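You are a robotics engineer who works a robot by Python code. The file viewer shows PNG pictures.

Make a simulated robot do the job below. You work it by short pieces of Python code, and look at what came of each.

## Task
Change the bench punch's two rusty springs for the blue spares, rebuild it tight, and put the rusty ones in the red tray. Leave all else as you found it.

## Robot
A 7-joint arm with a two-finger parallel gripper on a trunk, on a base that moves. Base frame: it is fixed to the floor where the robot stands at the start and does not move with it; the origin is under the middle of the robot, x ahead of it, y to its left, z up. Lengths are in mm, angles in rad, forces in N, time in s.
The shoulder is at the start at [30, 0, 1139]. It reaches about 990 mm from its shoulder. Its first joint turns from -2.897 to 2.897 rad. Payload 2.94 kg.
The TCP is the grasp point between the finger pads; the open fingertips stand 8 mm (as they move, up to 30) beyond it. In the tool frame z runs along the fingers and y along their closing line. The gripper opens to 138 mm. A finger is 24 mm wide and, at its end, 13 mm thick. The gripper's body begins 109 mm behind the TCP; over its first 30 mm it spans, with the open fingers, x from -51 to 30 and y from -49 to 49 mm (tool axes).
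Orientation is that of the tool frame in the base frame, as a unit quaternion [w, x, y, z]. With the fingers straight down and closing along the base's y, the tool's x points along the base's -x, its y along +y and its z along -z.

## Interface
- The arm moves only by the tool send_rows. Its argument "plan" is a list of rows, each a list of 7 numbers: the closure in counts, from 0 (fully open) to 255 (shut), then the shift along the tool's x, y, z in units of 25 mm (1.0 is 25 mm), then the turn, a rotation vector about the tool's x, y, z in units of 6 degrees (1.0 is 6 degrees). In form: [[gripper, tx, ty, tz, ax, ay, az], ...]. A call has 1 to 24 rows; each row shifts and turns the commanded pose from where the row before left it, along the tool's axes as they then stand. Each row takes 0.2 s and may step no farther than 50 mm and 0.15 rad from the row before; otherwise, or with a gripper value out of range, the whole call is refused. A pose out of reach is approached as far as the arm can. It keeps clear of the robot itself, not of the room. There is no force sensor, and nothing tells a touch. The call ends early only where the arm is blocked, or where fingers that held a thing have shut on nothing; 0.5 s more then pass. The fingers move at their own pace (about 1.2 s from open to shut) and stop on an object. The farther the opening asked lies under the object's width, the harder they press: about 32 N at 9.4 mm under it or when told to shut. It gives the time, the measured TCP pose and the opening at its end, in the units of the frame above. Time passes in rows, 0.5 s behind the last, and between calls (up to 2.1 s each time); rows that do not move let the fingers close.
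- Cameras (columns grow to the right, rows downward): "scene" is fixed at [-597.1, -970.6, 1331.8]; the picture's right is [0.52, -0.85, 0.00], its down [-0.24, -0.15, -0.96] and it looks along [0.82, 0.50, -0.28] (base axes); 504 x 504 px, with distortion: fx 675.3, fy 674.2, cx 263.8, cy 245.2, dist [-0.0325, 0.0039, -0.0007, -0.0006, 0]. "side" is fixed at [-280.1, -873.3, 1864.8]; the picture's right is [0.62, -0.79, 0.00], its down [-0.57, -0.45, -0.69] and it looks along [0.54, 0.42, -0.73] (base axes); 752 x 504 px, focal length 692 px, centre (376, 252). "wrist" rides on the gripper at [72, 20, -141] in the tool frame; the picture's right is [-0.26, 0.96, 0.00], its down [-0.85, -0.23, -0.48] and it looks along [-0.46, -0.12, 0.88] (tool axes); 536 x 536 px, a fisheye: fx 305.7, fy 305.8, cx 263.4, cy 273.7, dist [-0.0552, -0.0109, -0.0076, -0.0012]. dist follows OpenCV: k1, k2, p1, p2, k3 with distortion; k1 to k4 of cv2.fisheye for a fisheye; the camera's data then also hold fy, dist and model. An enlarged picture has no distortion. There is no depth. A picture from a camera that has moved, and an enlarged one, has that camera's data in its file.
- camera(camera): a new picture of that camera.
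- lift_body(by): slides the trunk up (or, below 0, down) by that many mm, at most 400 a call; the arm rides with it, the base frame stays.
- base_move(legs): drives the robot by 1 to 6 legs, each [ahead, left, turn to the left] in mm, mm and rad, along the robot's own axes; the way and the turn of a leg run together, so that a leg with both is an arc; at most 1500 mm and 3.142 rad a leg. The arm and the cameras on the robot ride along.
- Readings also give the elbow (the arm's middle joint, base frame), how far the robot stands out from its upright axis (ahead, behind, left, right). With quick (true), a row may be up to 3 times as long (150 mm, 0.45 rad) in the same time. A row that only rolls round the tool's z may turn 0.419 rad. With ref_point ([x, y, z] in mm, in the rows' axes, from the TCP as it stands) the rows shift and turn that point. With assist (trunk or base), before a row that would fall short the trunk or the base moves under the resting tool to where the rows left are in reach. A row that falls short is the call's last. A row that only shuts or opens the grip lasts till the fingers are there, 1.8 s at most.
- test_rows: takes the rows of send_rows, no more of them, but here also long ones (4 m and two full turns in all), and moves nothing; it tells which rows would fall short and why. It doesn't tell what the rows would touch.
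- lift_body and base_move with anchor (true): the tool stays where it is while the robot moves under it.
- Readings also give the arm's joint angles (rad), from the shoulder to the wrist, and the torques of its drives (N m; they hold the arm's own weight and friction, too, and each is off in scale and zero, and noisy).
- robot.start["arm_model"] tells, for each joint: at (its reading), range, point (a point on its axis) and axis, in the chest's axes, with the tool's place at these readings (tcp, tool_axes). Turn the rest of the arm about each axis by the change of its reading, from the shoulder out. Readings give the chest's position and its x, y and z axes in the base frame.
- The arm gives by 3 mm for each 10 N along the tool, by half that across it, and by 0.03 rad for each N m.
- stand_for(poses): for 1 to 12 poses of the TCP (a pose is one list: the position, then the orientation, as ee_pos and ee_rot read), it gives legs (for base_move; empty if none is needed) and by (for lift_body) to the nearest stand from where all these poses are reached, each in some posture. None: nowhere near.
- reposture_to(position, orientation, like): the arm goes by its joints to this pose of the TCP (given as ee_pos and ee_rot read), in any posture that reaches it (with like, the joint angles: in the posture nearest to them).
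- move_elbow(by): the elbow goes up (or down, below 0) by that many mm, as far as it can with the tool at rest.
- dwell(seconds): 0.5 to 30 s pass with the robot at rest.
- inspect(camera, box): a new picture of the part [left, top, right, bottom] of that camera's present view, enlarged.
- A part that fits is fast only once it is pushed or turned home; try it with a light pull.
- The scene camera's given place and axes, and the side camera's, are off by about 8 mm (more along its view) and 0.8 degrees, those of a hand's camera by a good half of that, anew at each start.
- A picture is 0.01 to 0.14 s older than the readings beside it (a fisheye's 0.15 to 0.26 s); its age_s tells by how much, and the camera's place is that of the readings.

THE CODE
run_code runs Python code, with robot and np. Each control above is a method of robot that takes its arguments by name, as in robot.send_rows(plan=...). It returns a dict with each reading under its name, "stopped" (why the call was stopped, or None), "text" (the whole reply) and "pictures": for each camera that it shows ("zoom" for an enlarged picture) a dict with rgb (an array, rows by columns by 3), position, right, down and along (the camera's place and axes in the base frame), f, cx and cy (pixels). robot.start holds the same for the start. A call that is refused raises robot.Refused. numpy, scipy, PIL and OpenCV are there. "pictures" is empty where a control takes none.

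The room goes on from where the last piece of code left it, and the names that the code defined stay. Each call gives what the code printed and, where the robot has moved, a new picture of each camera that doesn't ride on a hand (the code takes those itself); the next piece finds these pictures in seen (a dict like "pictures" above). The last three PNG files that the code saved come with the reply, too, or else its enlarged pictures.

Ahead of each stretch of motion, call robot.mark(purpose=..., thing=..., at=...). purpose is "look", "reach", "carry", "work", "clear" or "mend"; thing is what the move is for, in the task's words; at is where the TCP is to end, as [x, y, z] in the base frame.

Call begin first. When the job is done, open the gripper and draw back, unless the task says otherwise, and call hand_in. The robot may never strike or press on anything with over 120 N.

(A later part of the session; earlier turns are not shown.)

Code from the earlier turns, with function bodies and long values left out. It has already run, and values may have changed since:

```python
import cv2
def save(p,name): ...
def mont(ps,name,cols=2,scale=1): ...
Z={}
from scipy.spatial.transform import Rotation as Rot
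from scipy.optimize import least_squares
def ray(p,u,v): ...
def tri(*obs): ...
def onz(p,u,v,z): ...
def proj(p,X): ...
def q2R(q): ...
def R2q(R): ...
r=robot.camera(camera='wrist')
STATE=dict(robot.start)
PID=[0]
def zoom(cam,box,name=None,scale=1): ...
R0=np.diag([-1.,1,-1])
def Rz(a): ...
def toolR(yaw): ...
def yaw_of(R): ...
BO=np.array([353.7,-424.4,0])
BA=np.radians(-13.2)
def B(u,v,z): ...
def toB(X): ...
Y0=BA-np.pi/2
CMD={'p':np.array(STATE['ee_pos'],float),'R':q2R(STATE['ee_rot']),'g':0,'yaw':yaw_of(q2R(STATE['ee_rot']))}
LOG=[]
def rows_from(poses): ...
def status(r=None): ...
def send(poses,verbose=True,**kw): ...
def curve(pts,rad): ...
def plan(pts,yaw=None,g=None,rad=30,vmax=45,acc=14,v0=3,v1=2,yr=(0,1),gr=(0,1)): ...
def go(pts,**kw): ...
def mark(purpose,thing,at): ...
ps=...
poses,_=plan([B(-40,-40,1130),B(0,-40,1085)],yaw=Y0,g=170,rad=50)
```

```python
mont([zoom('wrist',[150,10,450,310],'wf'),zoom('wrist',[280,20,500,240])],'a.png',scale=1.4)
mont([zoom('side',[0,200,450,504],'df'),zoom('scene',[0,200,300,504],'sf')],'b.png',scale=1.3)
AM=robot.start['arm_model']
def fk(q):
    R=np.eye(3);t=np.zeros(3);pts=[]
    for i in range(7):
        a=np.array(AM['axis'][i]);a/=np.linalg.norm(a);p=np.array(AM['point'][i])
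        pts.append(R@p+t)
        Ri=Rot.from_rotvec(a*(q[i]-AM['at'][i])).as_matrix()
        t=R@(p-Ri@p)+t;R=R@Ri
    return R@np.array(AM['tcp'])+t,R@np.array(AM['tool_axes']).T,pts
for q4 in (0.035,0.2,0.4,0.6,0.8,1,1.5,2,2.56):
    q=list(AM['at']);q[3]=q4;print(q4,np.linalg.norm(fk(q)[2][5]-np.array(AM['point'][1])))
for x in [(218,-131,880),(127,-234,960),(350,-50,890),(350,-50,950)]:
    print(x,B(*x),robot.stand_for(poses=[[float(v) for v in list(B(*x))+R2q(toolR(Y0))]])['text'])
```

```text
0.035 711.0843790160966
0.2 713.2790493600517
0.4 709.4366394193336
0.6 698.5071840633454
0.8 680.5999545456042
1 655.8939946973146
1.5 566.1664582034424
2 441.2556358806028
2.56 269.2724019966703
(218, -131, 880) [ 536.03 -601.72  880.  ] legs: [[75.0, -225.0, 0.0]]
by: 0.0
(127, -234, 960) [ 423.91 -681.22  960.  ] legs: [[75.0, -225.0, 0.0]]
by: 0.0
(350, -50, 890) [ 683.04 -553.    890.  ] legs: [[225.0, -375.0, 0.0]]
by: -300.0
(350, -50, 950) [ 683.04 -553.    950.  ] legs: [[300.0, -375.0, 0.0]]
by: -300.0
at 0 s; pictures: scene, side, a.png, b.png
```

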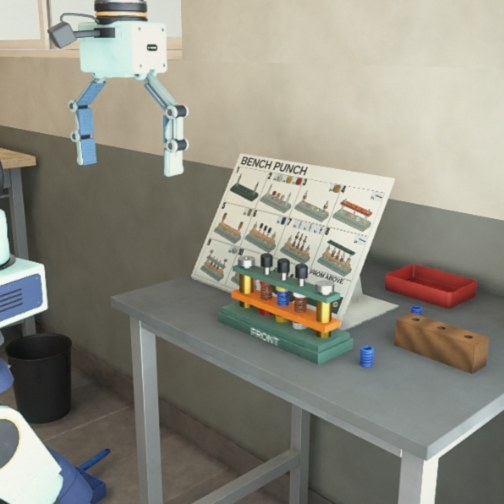

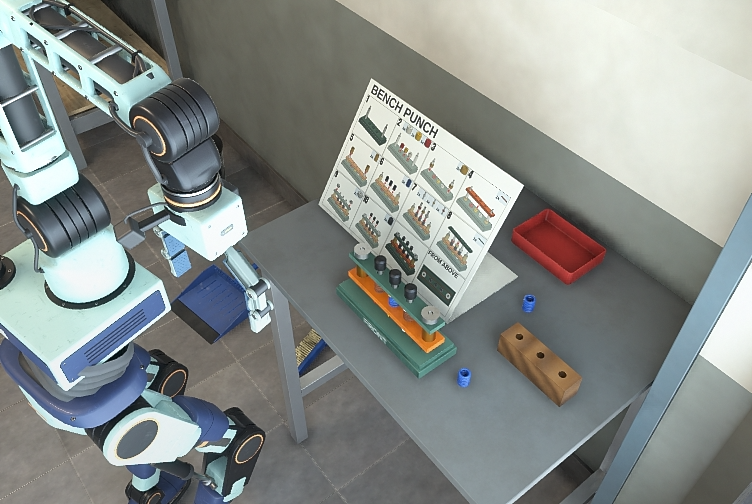

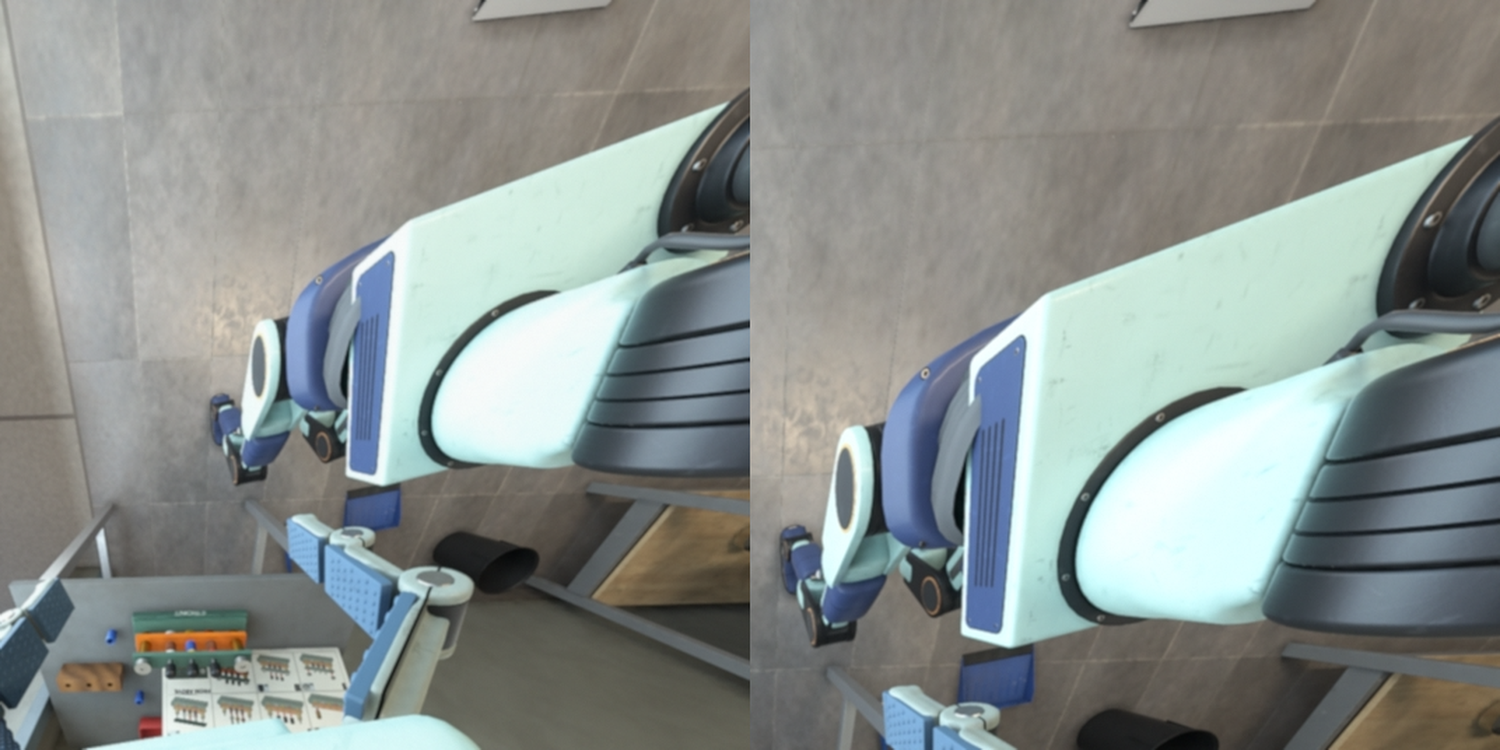

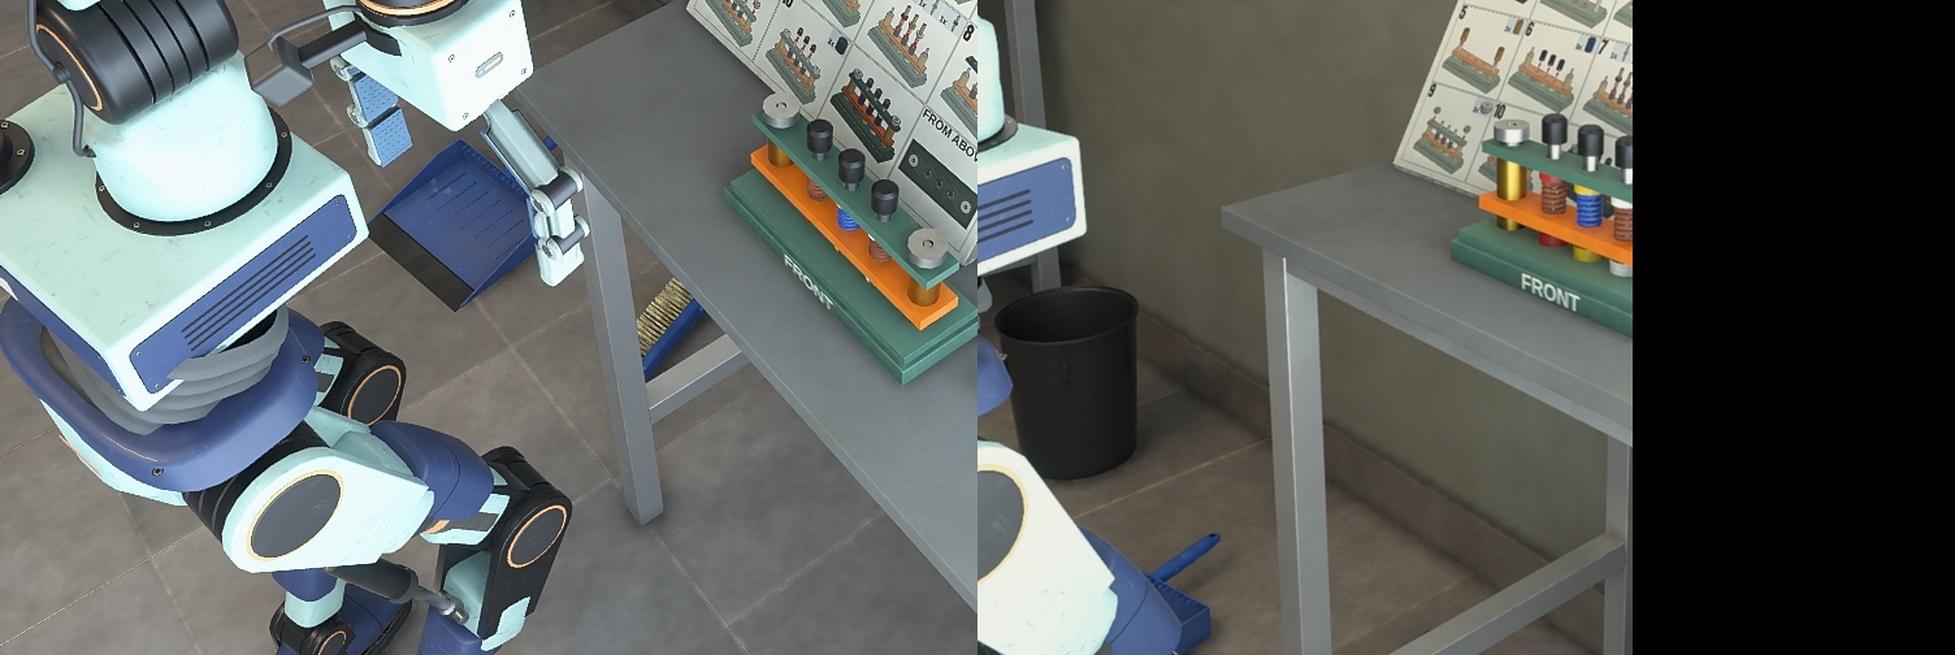

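```python
for rr in (620,650,670,690):
  for z in (885,960):
    d=np.array([np.cos(-0.3),np.sin(-0.3),0])
    P=np.array([30,0,z])+rr*d
    poses=[(np.array([330,-200,1150.]),toolR(Y0),0),(P,toolR(Y0),0)]
    print(rr,z,robot.test_rows(plan=rows_from(poses))['text'])
print('knee',tri((Z['df'],570/1.3,510/1.3),(Z['wf'],236/1.4,485/1.4)))
print('chestfront',tri((Z['df'],350/1.3,175/1.3),(Z['wf'],385/1.4,484/1.4)))
print('leg',toB(onz(Z['df'],643/1.3,524/1.3,0)), toB(onz(Z['wf'],112/1.4,503/1.4,0)))
```

```text
620 885 every row is in reach
620 960 every row is in reach
650 885 every row is in reach
650 960 every row is in reach
670 885 every row is in reach
670 960 every row is in reach
690 885 every row is in reach
690 960 every row is in reach
knee (array([ 189.18, -163.41,  362.69]), [2.4, 2.4])
chestfront (array([150.79,   0.22, 844.64]), [5.0, 5.0])
leg [-79.06 329.5    0.  ] [ -95.26 -303.09    0.  ]
at 0 s; pictures: scene, side
```

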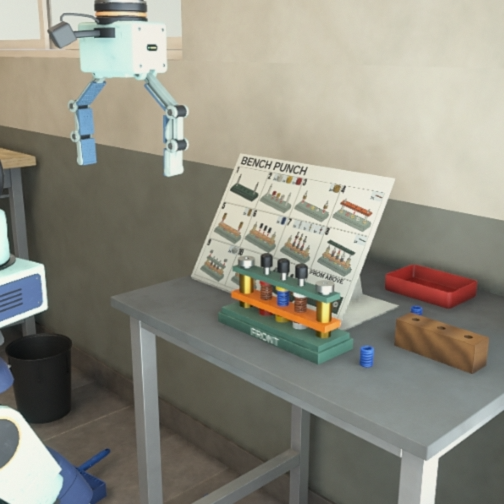

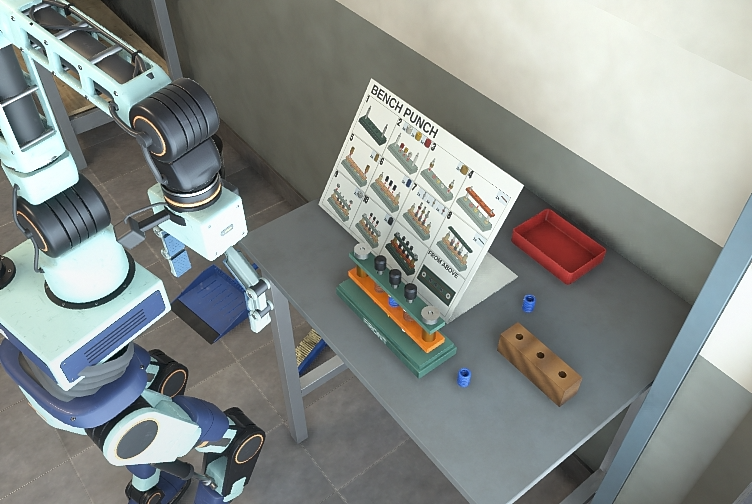

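```python
zoom('wrist',[370,195,460,285],'wfl0'); zoom('wrist',[85,265,175,355],'wfr0')
zoom('scene',[125,15,185,75],'sg0'); zoom('side',[185,190,275,260],'dg0')
zoom('scene',[60,95,195,185],'sf0')
mark('reach','bench punch',[69,-708,1190])
r=robot.base_move(legs=[[23,-357,0]]); print(r['text'])
STATE.update(r); PID[0]+=1
CMD.update(p=np.array(r['ee_pos'],float),R=q2R(r['ee_rot']),yaw=yaw_of(q2R(r['ee_rot'])))
r=robot.camera(camera='wrist'); save(r['pictures']['wrist'],'c.png')
```

```text
clock: 3.5
ee_pos: [69.5, -703.4, 1187.6]
ee_rot: [0.001, -0.002, 1.0, 0.001]
gripper_width: 137.9
joint angles: [1.613, -0.089, 0.079, 1.871, 0.007, 1.361, -1.534]
joint torques: [-0.86, -8.18, 1.59, -8.02, 0.02, 0.03, -0.09]
elbow: [57.2, -353.8, 1500.4]
trunk travel left (down, up): [-359.0, 95.0]
robot x, y, heading: [24.2, -352.7, 0.01]
stands out: [283.0, 283.0, 283.0, 444.0]
chest position: [24.2, -354.2, 1138.2]
chest axes: [[1.0, 0.0047, -0.0001], [-0.0047, 1.0, 0.0005], [0.0002, -0.0005, 1.0]]
at 4 s; pictures: scene, side, c.png
```

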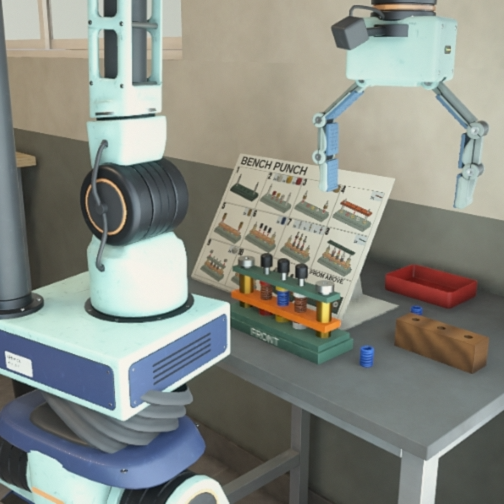

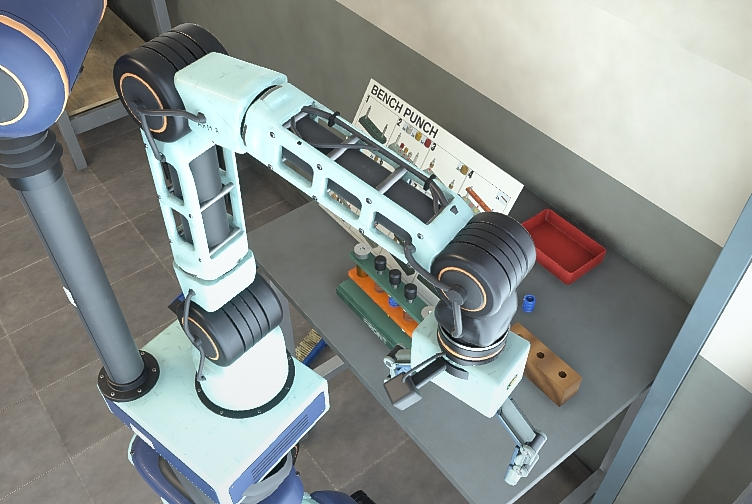

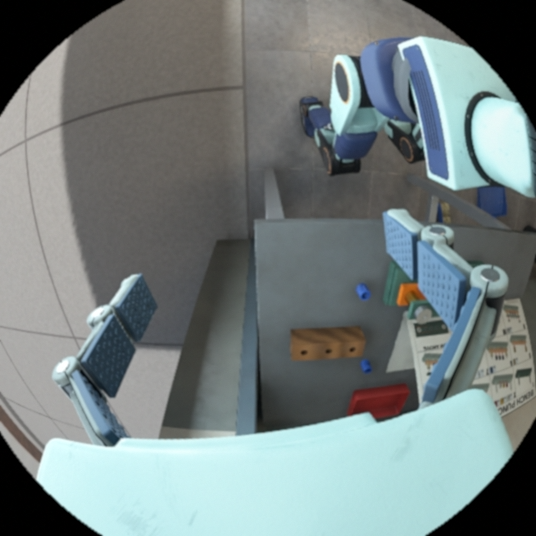

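```python
zoom('wrist',[280,275,385,380],'w3'); zoom('scene',[320,0,504,215],'sg1'); zoom('side',[380,320,580,490],'dg1'); zoom('scene',[400,10,480,90],'sg1b')
mark('reach','cap of the white punch',B(0,-40,1075))
poses,_=plan([B(-70,-190,1150),B(0,-40,1110),B(0,-40,1075)],yaw=Y0,g=172,rad=[100,30],yr=(0,.95))
t=robot.test_rows(plan=rows_from(poses))['text']; print(len(poses),t)
if t.startswith('every'):
    go([B(-70,-190,1150),B(0,-40,1110),B(0,-40,1075)],yaw=Y0,g=172,rad=[100,30],yr=(0,.95))
    r=robot.camera(camera='wrist'); save(r['pictures']['wrist'],'c.png')
```

```text
16 every row is in reach
t 7.2 B [   1.24  -41.21 1073.1 ] err [ 1.24 -1.21 -1.9 ] yaw-Y0 -0.04 tilt [-0.02  0.16] w 44.3 g 172 stop None
   q [1.936, -0.557, 1.225, 2.224, 0.565, 1.192, 0.808] tau [-1.13, 5.11, -3.16, -6.63, 0.07, -0.03, -0.14] chest [23.7, -352.8, 1137.4]
at 7 s; pictures: scene, side, c.png
```

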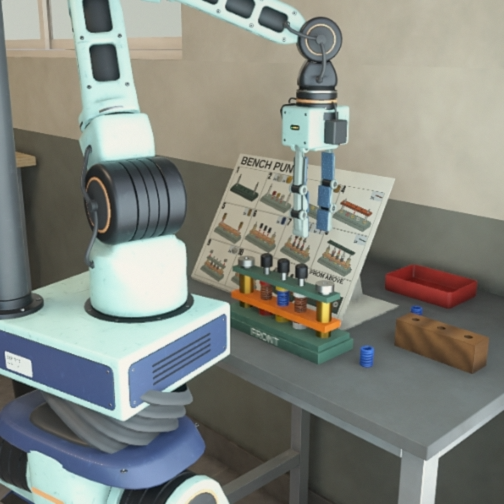

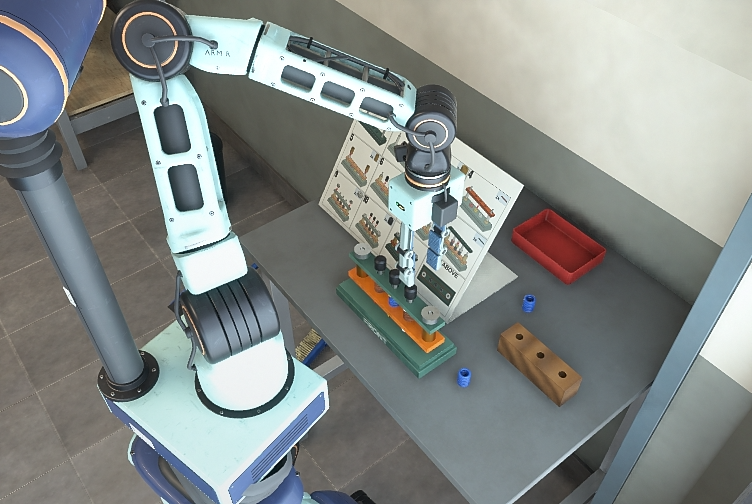

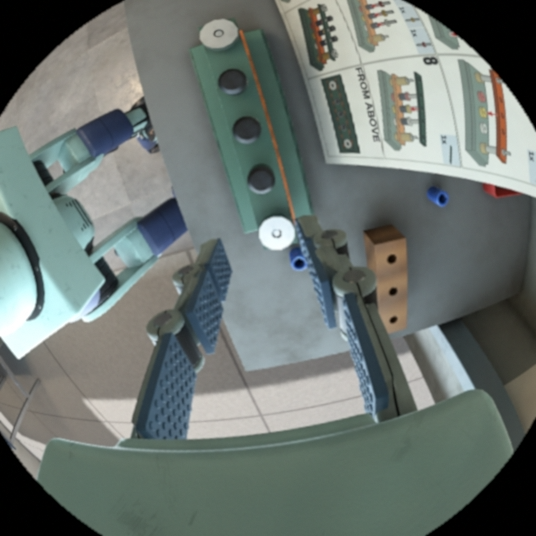

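```python
mont([zoom('wrist',[180,10,280,110],'w4a'),zoom('wrist',[205,105,305,205],'w4b'),zoom('wrist',[195,180,325,310],'w4c'),zoom('wrist',[320,170,490,340],'w4d')],'a.png',scale=1.5)
mont([zoom('scene',[275,90,360,175],'sg2'),zoom('scene',[272,170,352,250],'sf2'),Z['sg0'],Z['sg1b']],'b.png',scale=1.5)
mont([zoom('side',[375,160,495,240],'dg2'),Z['dg0'],Z['dg1'],Z['w3']],'c.png')
```

```text
at 7 s; pictures: a.png, b.png, c.png
```

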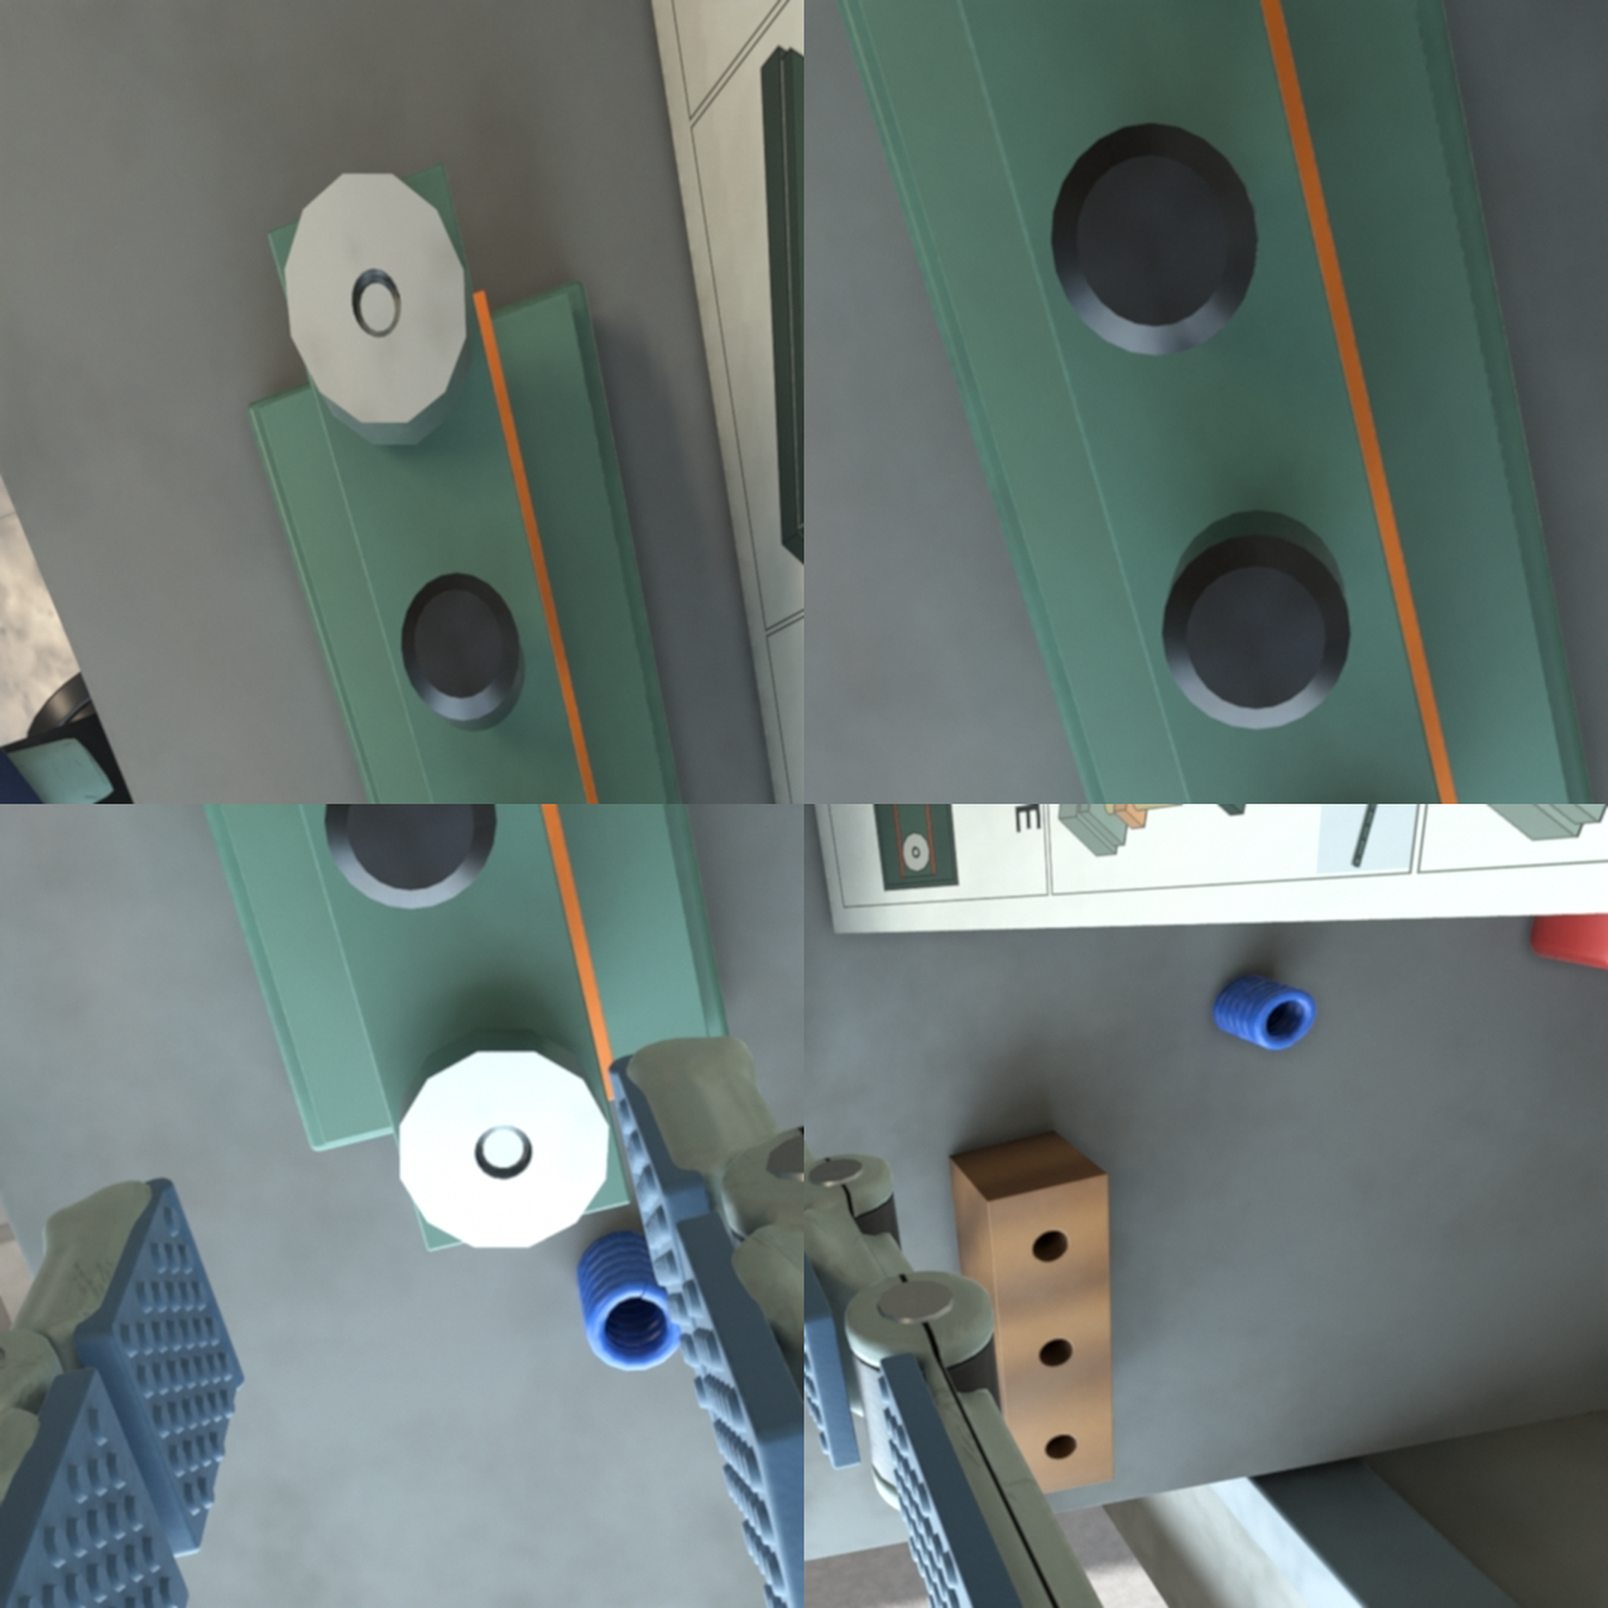

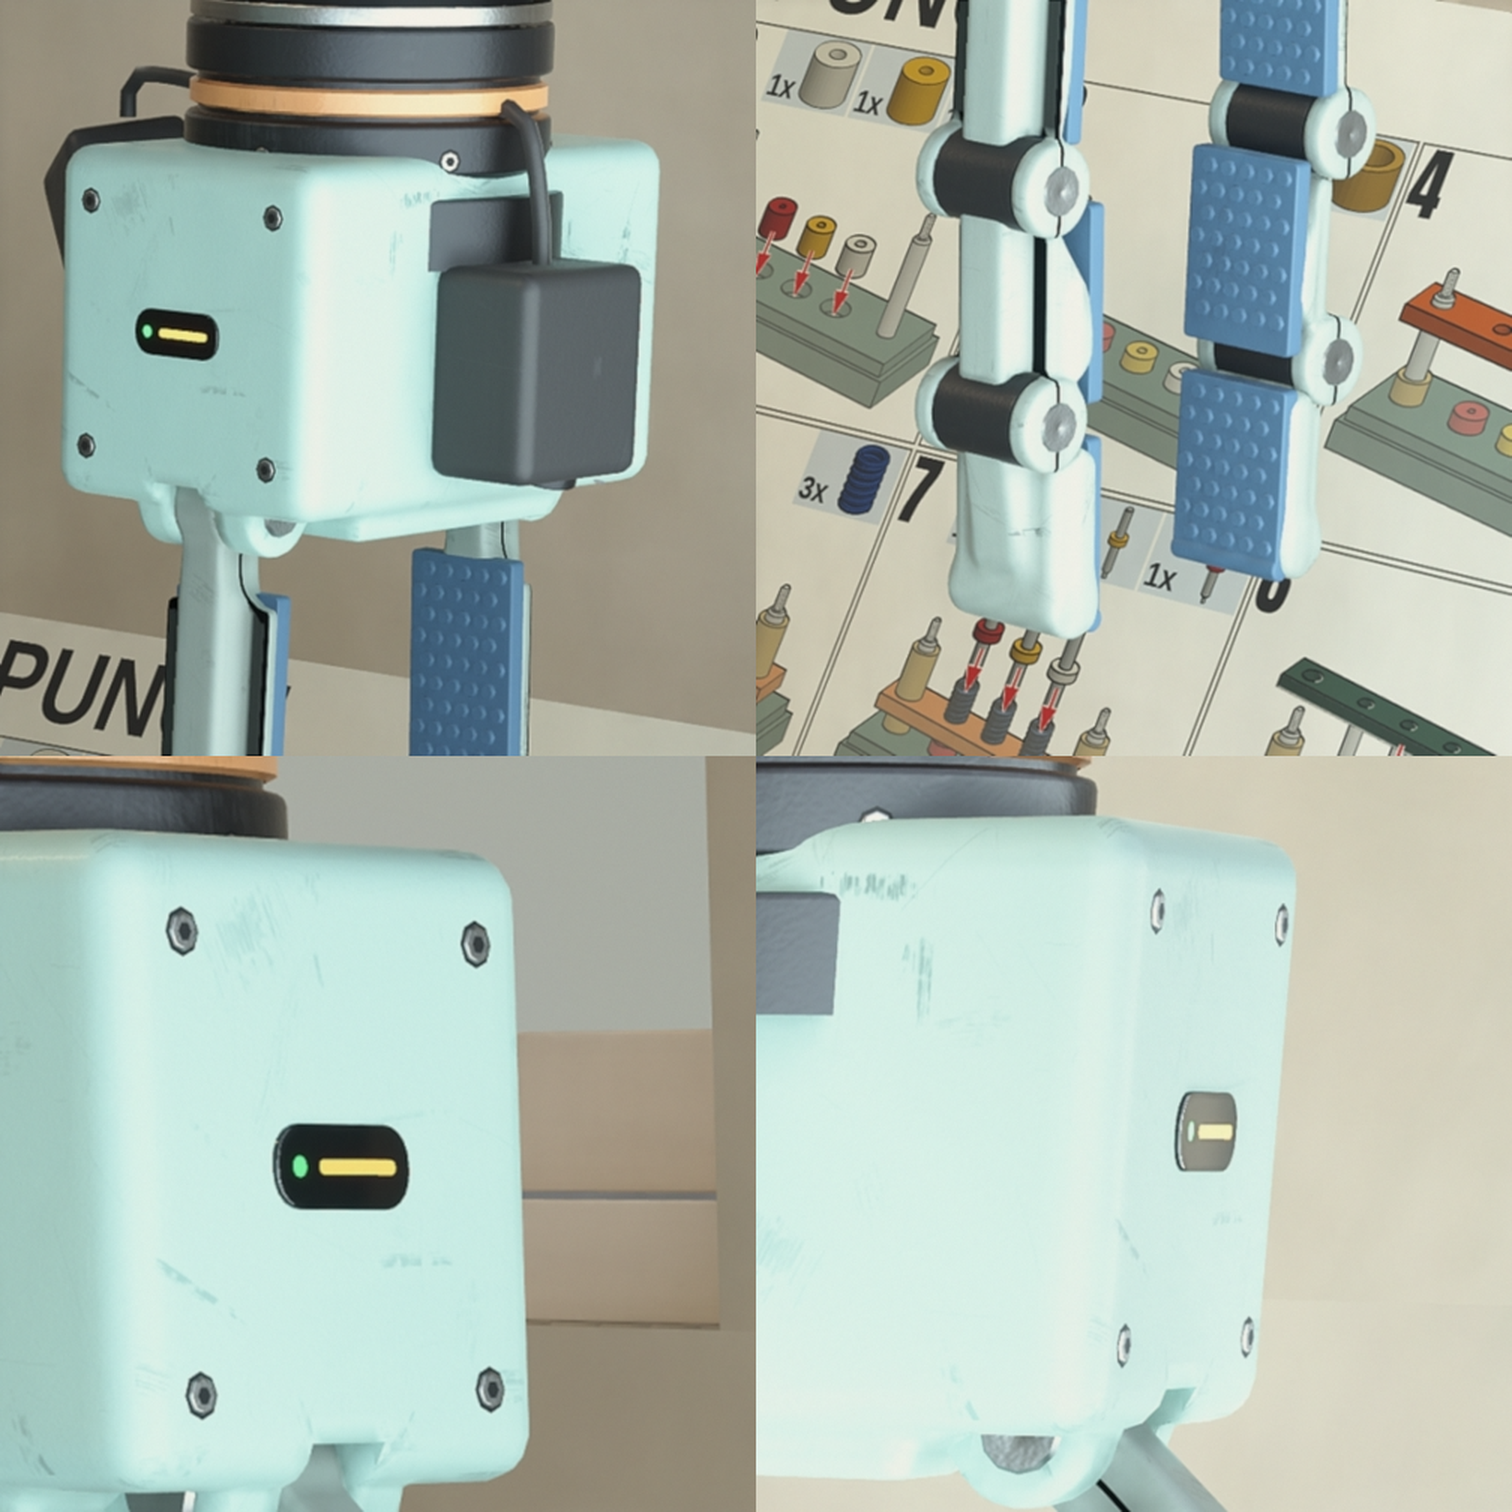

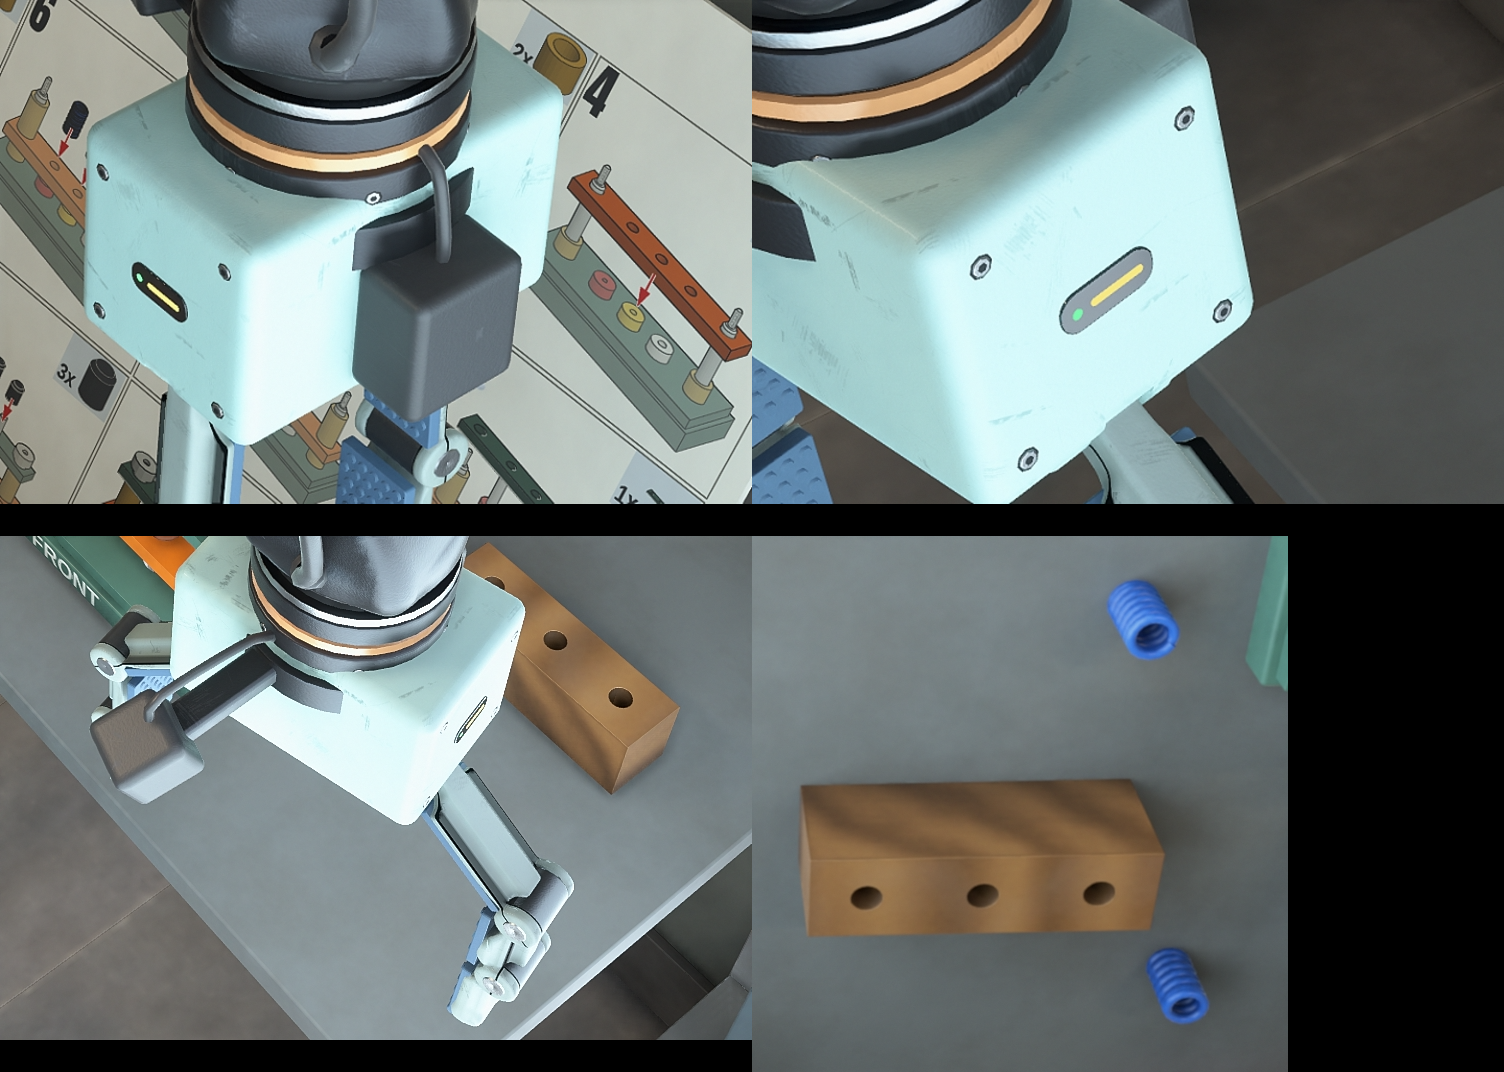

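```python
def axes(p): return np.array([p['right'],p['down'],p['along']]).T
for k in('w1','w3','w4a'):
    p=Z[k]; print(k,p['tR'].T@(p['position']-p['tp']), np.degrees(Rot.from_matrix(p['tR'].T@axes(p)).as_rotvec()))
OBS=[]
def ob(k,pts,ox=0,oy=0,s=1,sig=1.5):
    for n,(u,v) in pts.items(): OBS.append((k,n,(u-ox+.5)/s-.5,(v-oy+.5)/s-.5,sig/s))
ob('s1',dict(nutL=(203,124),capR=(394,86),capY=(554,135),barFL=(72,199)),s=1.5,sig=2)
ob('s2',dict(nutR=(1226,239),capW=(1005,64),barFR=(1247,376),barBR=(1372,332)),756,0,1.5,2)
ob('s3',dict(sp1=(161,1256),sp2=(626,875),h1=(618,987),bkFL=(435,984)),0,756,1.5,2.5)
ob('s4',dict(h1=(980,1129),h2=(1140,1182),h3=(1310,1239),bkFR=(1357,1292),bkBR=(1441,1245)),756,756,1.5,2)
ob('d1',dict(nutL=(314,118),capR=(464,196),capY=(587,312),barFL=(202,153)))
ob('d2',dict(nutR=(1216,319),capW=(1051,99),barFR=(1213,470),barBR=(1338,391)),752)
ob('d3',dict(sp1=(289,780)),0,504,sig=2.5)
ob('d4',dict(sp2=(1086,563),h1=(1042,721),h2=(1130,798),h3=(1222,879),bkFL=(964,711),bkBL=(1037,660),bkBR=(1305,894),bkFR=(1232,950)),752,504)
ob('w1',dict(nutR=(127,442),nutL=(643,432),barFR=(76,380),barFL=(690,366),sp2=(110,614)),s=1.5)
ob('w2',dict(sp1=(1272,157),sp2=(1439,511),h1=(1269,410),h2=(1147,413),h3=(1026,415),nutR=(1459,318),bkFL=(1324,372),bkBL=(1336,444),bkFR=(957,379),bkBR=(979,452)),804,0,1.5)
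ob('w3',dict(sp1=(1151,636),sp2=(1185,1005),h1=(1099,893),h2=(982,895),h3=(866,897),bkFL=(1163,853),bkBL=(1150,929),bkBR=(809,936)),752,536,1,1.2)
ob('w4a',dict(nutL=(376,302),capR=(459,642),barFL=(268,235),barBL=(443,165)),s=1.5,sig=2)
ob('w4b',dict(capY=(1153,240),capW=(1256,637)),804,0,1.5,2)
ob('w4c',dict(nutR=(503,1152),sp1=(634,1328),barFR=(429,1251)),0,804,1.5,2)
ob('w4d',dict(sp2=(1286,1019),h1=(1050,1245),h2=(1055,1352),h3=(1060,1446),bkFL=(988,1201),bkBL=(1108,1174),bkBR=(1113,1478)),804,804,1.5)
ob('sg2',dict(T1=(91,200),T2=(273,218),T3=(86,445),T4=(265,469),TG=(147,331)),s=1.5,sig=1)
ob('sg0',dict(T1=(182,930),T2=(476,944),T3=(202,1395),T4=(490,1389),TG=(300,1166)),0,756,1.5)
ob('sg1b',dict(T1=(1158,911),T2=(1282,925),T3=(1124,1345),T4=(1247,1337),TG=(1191,1131)),756,756,1.5)
ob('dg2',dict(T1=(103,172),T2=(224,271),T3=(99,311),T4=(218,410),TG=(139,277)),sig=1)
ob('dg0',dict(T1=(981,267),T2=(1185,118),T3=(1028,459),T4=(1222,311),TG=(1077,315)),752,sig=1)
ob('dg1',dict(T1=(444,727),T2=(511,636),TG=(461,735)),0,536,sig=1.5)
ob('sA',dict(shTL=(349,118),shTR=(733,179),shBL=(228,424),foot=(742,495)),s=2,sig=2)
ob('dA',dict(shTL=(639,42),shTR=(986,285),shBL=(520,327),foot=(973,491)),s=2,sig=2)
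# finger pad tip corners: name F<opening key>_<sx>_<sy>
ob('w4c',{'F44.3_1_-1':(168,1177),'F44.3_-1_-1':(243,1381),'F44.3_1_1':(609,1062)},0,804,1.5,5)
ob('sf2',{'F44.3_1_1':(1171,555),'F44.3_-1_1':(1274,579)},756,0,1.5,4)
WP0=np.array([72,20,-141.]); WR0=Rot.from_matrix([Z[k]['tR'].T@axes(Z[k]) for k in('w1','w3','w4a')]).mean().as_matrix()
CAM0={c:(np.array(Z[k]['position'],float),Rot.from_matrix(axes(Z[k])).as_matrix()) for c,k in(('scene','s1'),('side','d1'))}; CAM0['wrist']=(WP0,WR0)
LEVEL=[('nutL','nutR'),('capR','capY'),('capY','capW'),('sp1','sp2'),('h1','h2'),('h2','h3'),('h1','bkFL'),('h1','bkBL'),('h1','bkFR'),('h1','bkBR'),('barFL','barFR'),('barFL','barBL'),('barFR','barBR')]
PT={};CAM={};POSE={}
def rv(a): return cv2.Rodrigues(np.array(a,float))[0]
def BAfit(verbose=True):
    names=sorted({o[1] for o in OBS if o[1][0]!='F'}); ws=sorted({o[1].split('_')[0] for o in OBS if o[1][0]=='F'})
    pids=sorted({Z[o[0]]['pid'] for o in OBS}); cams=['scene','side','wrist']
    P0={Z[o[0]]['pid']:(Z[o[0]]['tp'],Z[o[0]]['tR']) for o in OBS}
    x0=[0]*21+[0]*6*len(pids)
    for n in names:
        if n in PT: x0+=list(PT[n])
        elif n[0]=='T': x0+=[0,-49,-140]
        else:
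            oo=[(Z[o[0]],o[2],o[3]) for o in OBS if o[1]==n]
            x0+=list(tri(*oo)[0] if len(oo)>1 else onz(*oo[0],950))
    x0+=[28]*len(ws); x0=np.array(x0,float)
    def unpack(x):
        C={c:(CAM0[c][0]+x[7*i:7*i+3],CAM0[c][1]@rv(x[7*i+3:7*i+6]/1000),1+x[7*i+6]/1000) for i,c in enumerate(cams)}
        Q={pid:(P0[pid][0]+x[21+6*i:24+6*i],P0[pid][1]@rv(x[24+6*i:27+6*i]/1000)) for i,pid in enumerate(pids)}
        o=21+6*len(pids); X={n:x[o+3*i:o+3*i+3] for i,n in enumerate(names)}
        o+=3*len(names); W={w:x[o+i] for i,w in enumerate(ws)}
        return C,Q,X,W
    def res(x):
        C,Q,X,W=unpack(x); r=[]
        for k,n,u,v,s in OBS:
            p=Z[k]; tp,tR=Q[p['pid']]; cp,cR,fs=C[p['cam']]
            if p['cam']=='wrist': cp,cR=tp+tR@cp,tR@cR
            if n[0]=='F':
                w,sx,sy=n.split('_'); P=tp+tR@np.array([12*int(sx),float(w[1:])/2*int(sy),W[w]])
            elif n[0]=='T': P=tp+tR@X[n]
            else: P=X[n]
            d=cR.T@(P-cp); r+=[(p['cx']+p['f']*fs*d[0]/d[2]-u)/s,(p['cy']+p['f']*fs*d[1]/d[2]-v)/s]
        for i,c in enumerate(cams):
            k=.55 if c=='wrist' else 1
            r+=list(x[7*i:7*i+3]/(7*k))+list(x[7*i+3:7*i+6]/(10*k))+[x[7*i+6]/3]
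        for i,pid in enumerate(pids): r+=list(x[21+6*i:24+6*i]/(1.2 if pid==0 else .8))+list(x[24+6*i:27+6*i]/2.5)
        for a,b in LEVEL:
            if a in X and b in X: r.append((X[a][2]-X[b][2])/.15)
        r+=[(X['T1'][0]+X['T2'][0])/.2,(X['T3'][0]+X['T4'][0])/.2,(X['T1'][0]-X['T3'][0])/.1,(X['T1'][2]-X['T2'][2])/.1,(X['T3'][2]-X['T4'][2])/.1]+[(X['T1'][1]-X[t][1])/.1 for t in('T2','T3','T4')]
        return np.array(r)
    s=least_squares(res,x0,loss='soft_l1',f_scale=2); C,Q,X,W=unpack(s.x); CAM.update(C);POSE.update(Q);PT.update(X)
    r=res(s.x)
    print('rms',np.sqrt(np.mean(r[:2*len(OBS)]**2)),W)
    if verbose:
        for i,o in enumerate(OBS):
            if np.hypot(*r[2*i:2*i+2])>2.2: print('  big',o[:2],r[2*i:2*i+2])
        print(s.x[:21].reshape(3,7)); print(dict(zip(pids,s.x[21:21+6*len(pids)].reshape(-1,6))))
        for n in names: print(n,X[n] if n[0]=='T' else toB(X[n]))
BAfit()
```

```text
w1 [  73.36   20.45 -140.1 ] [-19.86 -26.07 102.91]
w3 [  72.44   19.07 -141.71] [-19.83 -25.98 102.61]
w4a [  72.73   19.21 -143.1 ] [-19.72 -26.14 102.67]
rms 0.4366893537278423 {'F44.3': np.float64(28.757595495720714)}
[[  0.02  10.99  -3.25   2.85 -10.87 -10.98  -0.82]
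 [ -4.66  -0.94  10.35   8.78  -2.93  -1.48  -0.76]
 [ -0.49  -0.34   1.61  -6.9    2.74   4.6    0.49]]
{0: array([-0.53, -0.31, -1.93,  0.68, -1.31,  0.97]), 1: array([ 0.46,  0.22,  0.25, -2.73,  1.23, -0.7 ]), 2: array([-0.15, -0.19,  0.37,  1.79,  1.38,  0.59])}
T1 [  20.97  -47.56 -165.19]
T2 [ -21.02  -47.57 -165.19]
T3 [  20.97  -47.57 -123.21]
T4 [ -20.97  -47.57 -123.22]
TG [   6.58  -48.22 -144.18]
barBL [ 25.93 142.18 946.05]
barBR [ 23.15 -87.16 946.06]
barFL [ -7.78 142.51 946.05]
barFR [ -9.88 -86.47 946.07]
bkBL [ 158.45 -138.89  889.44]
bkBR [ 156.5  -288.25  889.42]
bkFL [ 114.71 -138.52  889.38]
bkFR [ 113.17 -287.77  889.41]
capR [  8.62  70.23 981.5 ]
capW [  7.49 -13.95 981.52]
capY [  7.98  28.09 981.51]
foot [274.74 -37.33 842.97]
h1 [ 136.31 -163.28  889.43]
h2 [ 135.6  -213.51  889.48]
h3 [ 134.88 -263.48  889.49]
nutL [  8.96 123.1  962.05]
nutR [  6.87 -66.97 962.05]
shBL [ 86.43 385.54 843.03]
shTL [ 233.85  383.29 1104.75]
shTR [ 231.27  -39.27 1105.77]
sp1 [  18.98 -149.58  868.8 ]
sp2 [ 230.78 -105.21  868.79]
at 7 s; pictures: none, as the robot has not moved
```

```python
BO=(PT['nutL']+PT['nutR'])/2*np.array([1,1,0]); d=PT['nutL']-PT['nutR']; BA=np.arctan2(d[1],d[0])-np.pi/2; Y0=BA-np.pi/2
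print(BO,np.degrees(BA)); 
for n in PT:
    if n[0]!='T': print(n,toB(PT[n]),end='; ')
def cal(p,pose=None):
    q=dict(p); cp,cR,fs=CAM[p['cam']]
    if p['cam']=='wrist':
        tp,tR=pose or POSE.get(p['pid'],(p['tp'],p['tR'])); cp,cR=tp+tR@cp,tR@cR
    q.update(position=cp,right=cR[:,0],down=cR[:,1],along=cR[:,2],f=p['f']*fs); return q
INTR={'scene':(675.3,263.8,245.2,504,504),'side':(692,376,252,752,504),'wrist':(305.7,263.4,273.7,536,536)}
def curpose(): return POSE.get(PID[0],(np.array(STATE['ee_pos'],float),q2R(STATE['ee_rot'])))
def look(cam,X,size,name=None):
    cp,cR,fs=CAM[cam]; f,cx,cy,W,H=INTR[cam]
    if cam=='wrist':
        tp,tR=curpose(); cp,cR=tp+tR@cp,tR@cR
    d=cR.T@(np.array(X)-cp); rr=np.hypot(d[0],d[1])
    if cam=='wrist':
        th=np.arctan2(rr,d[2]); k=th*(1-.0552*th**2-.0109*th**4)/max(rr,1e-9); h=f*size/np.linalg.norm(d)
    else: k=1/d[2]; h=f*size/d[2]
    u,v=cx+f*k*d[0],cy+f*k*d[1]; w=h*W/H
    u=np.clip(u,w/2,W-w/2);v=np.clip(v,h/2,H-h/2)
    return zoom(cam,[round(u-w/2),round(v-h/2),round(u+w/2),round(v+h/2)],name)
def circ(c,r,n=48):
    t=np.linspace(0,2*np.pi,n+1); return np.array(c)+np.stack([r*np.cos(t),r*np.sin(t),0*t],1)
def rect(u,v,z,a,b): return np.array([B(u+i*a,v+j*b,z) for i,j in((1,1),(1,-1),(-1,-1),(-1,1),(1,1))])
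def draw(p,lines,s=1.5,pose=None,col=(255,0,255)):
    q=cal(p,pose); im=cv2.resize(p['rgb'],None,fx=s,fy=s,interpolation=cv2.INTER_CUBIC)
    for L in lines:
        uv=(proj(q,L)+.5)*s-.5
        cv2.polylines(im,[np.round(uv*16).astype(np.int32)],False,col,1,cv2.LINE_AA,4)
    return im
M=[]
for v in(-42,0,42):
    M+=[circ(B(0,v,981.5),8),circ(B(0,v,978.5),11),circ(B(0,v,958),11),circ(B(0,v,946),6.5),circ(B(0,v,928),13),circ(B(0,v,898),11)]
for v in(-95,95): M+=[circ(B(0,v,962),16),circ(B(0,v,950),16),circ(B(0,v,898),13)]
M+=[rect(0,0,946,17,114.5),rect(0,0,936,17,114.5),rect(0,0,898,20,115),rect(0,0,840,45,120)]
mont([draw(look('scene',B(0,-65,940),110),M,2),draw(look('scene',B(0,60,940),130),M,2)],'a.png')
sp=PT['sp1']; M2=[circ([sp[0],sp[1],z],11) for z in(840,870)]+[circ([sp[0],sp[1],868],7)]+M
mont([draw(look('scene',[sp[0],sp[1]+20,855],100),M2),draw(look('side',B(0,-65,950),90),M)],'b.png')
```

```text
[ 367.82 -398.89    0.  ] -13.830932037648914
barBL [ 16.76 114.31 946.05]; barBR [  16.5  -115.05  946.06]; barFL [-16.96 114.27 946.05]; barFR [ -16.53 -114.72  946.07]; bkBL [ 152.37 -165.28  889.44]; bkBR [ 152.06 -314.65  889.42]; bkFL [ 108.62 -165.4   889.38]; bkFR [ 108.72 -314.66  889.41]; capR [  0.23  42.17 981.5 ]; capW [  0.03 -42.01 981.52]; capY [  0.06   0.03 981.51]; foot [267.52 -62.45 842.97]; h1 [ 130.49 -189.91  889.43]; h2 [ 130.33 -240.15  889.48]; h3 [ 130.17 -290.12  889.49]; nutL [  0.    95.04 962.05]; nutR [  0.   -95.04 962.05]; shBL [ 74.57 358.32 843.03]; shTL [ 222.    357.69 1104.75]; shTR [ 224.08  -64.87 1105.77]; sp1 [  13.01 -177.51  868.8 ]; sp2 [ 224.31 -130.8   868.79];
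at 7 s; pictures: none, as the robot has not moved
```

```python
import os,time
print(os.getcwd(),[(f,os.path.getsize(f),time.time()-os.path.getmtime(f)) for f in ('a.png','b.png','c.png')])
```

```text
/workdir/runs/start0 [('a.png', 2027404, 10.17413854598999), ('b.png', 1419826, 8.070152997970581), ('c.png', 1712880, 57.718159437179565)]
at 7 s; pictures: none, as the robot has not moved
```

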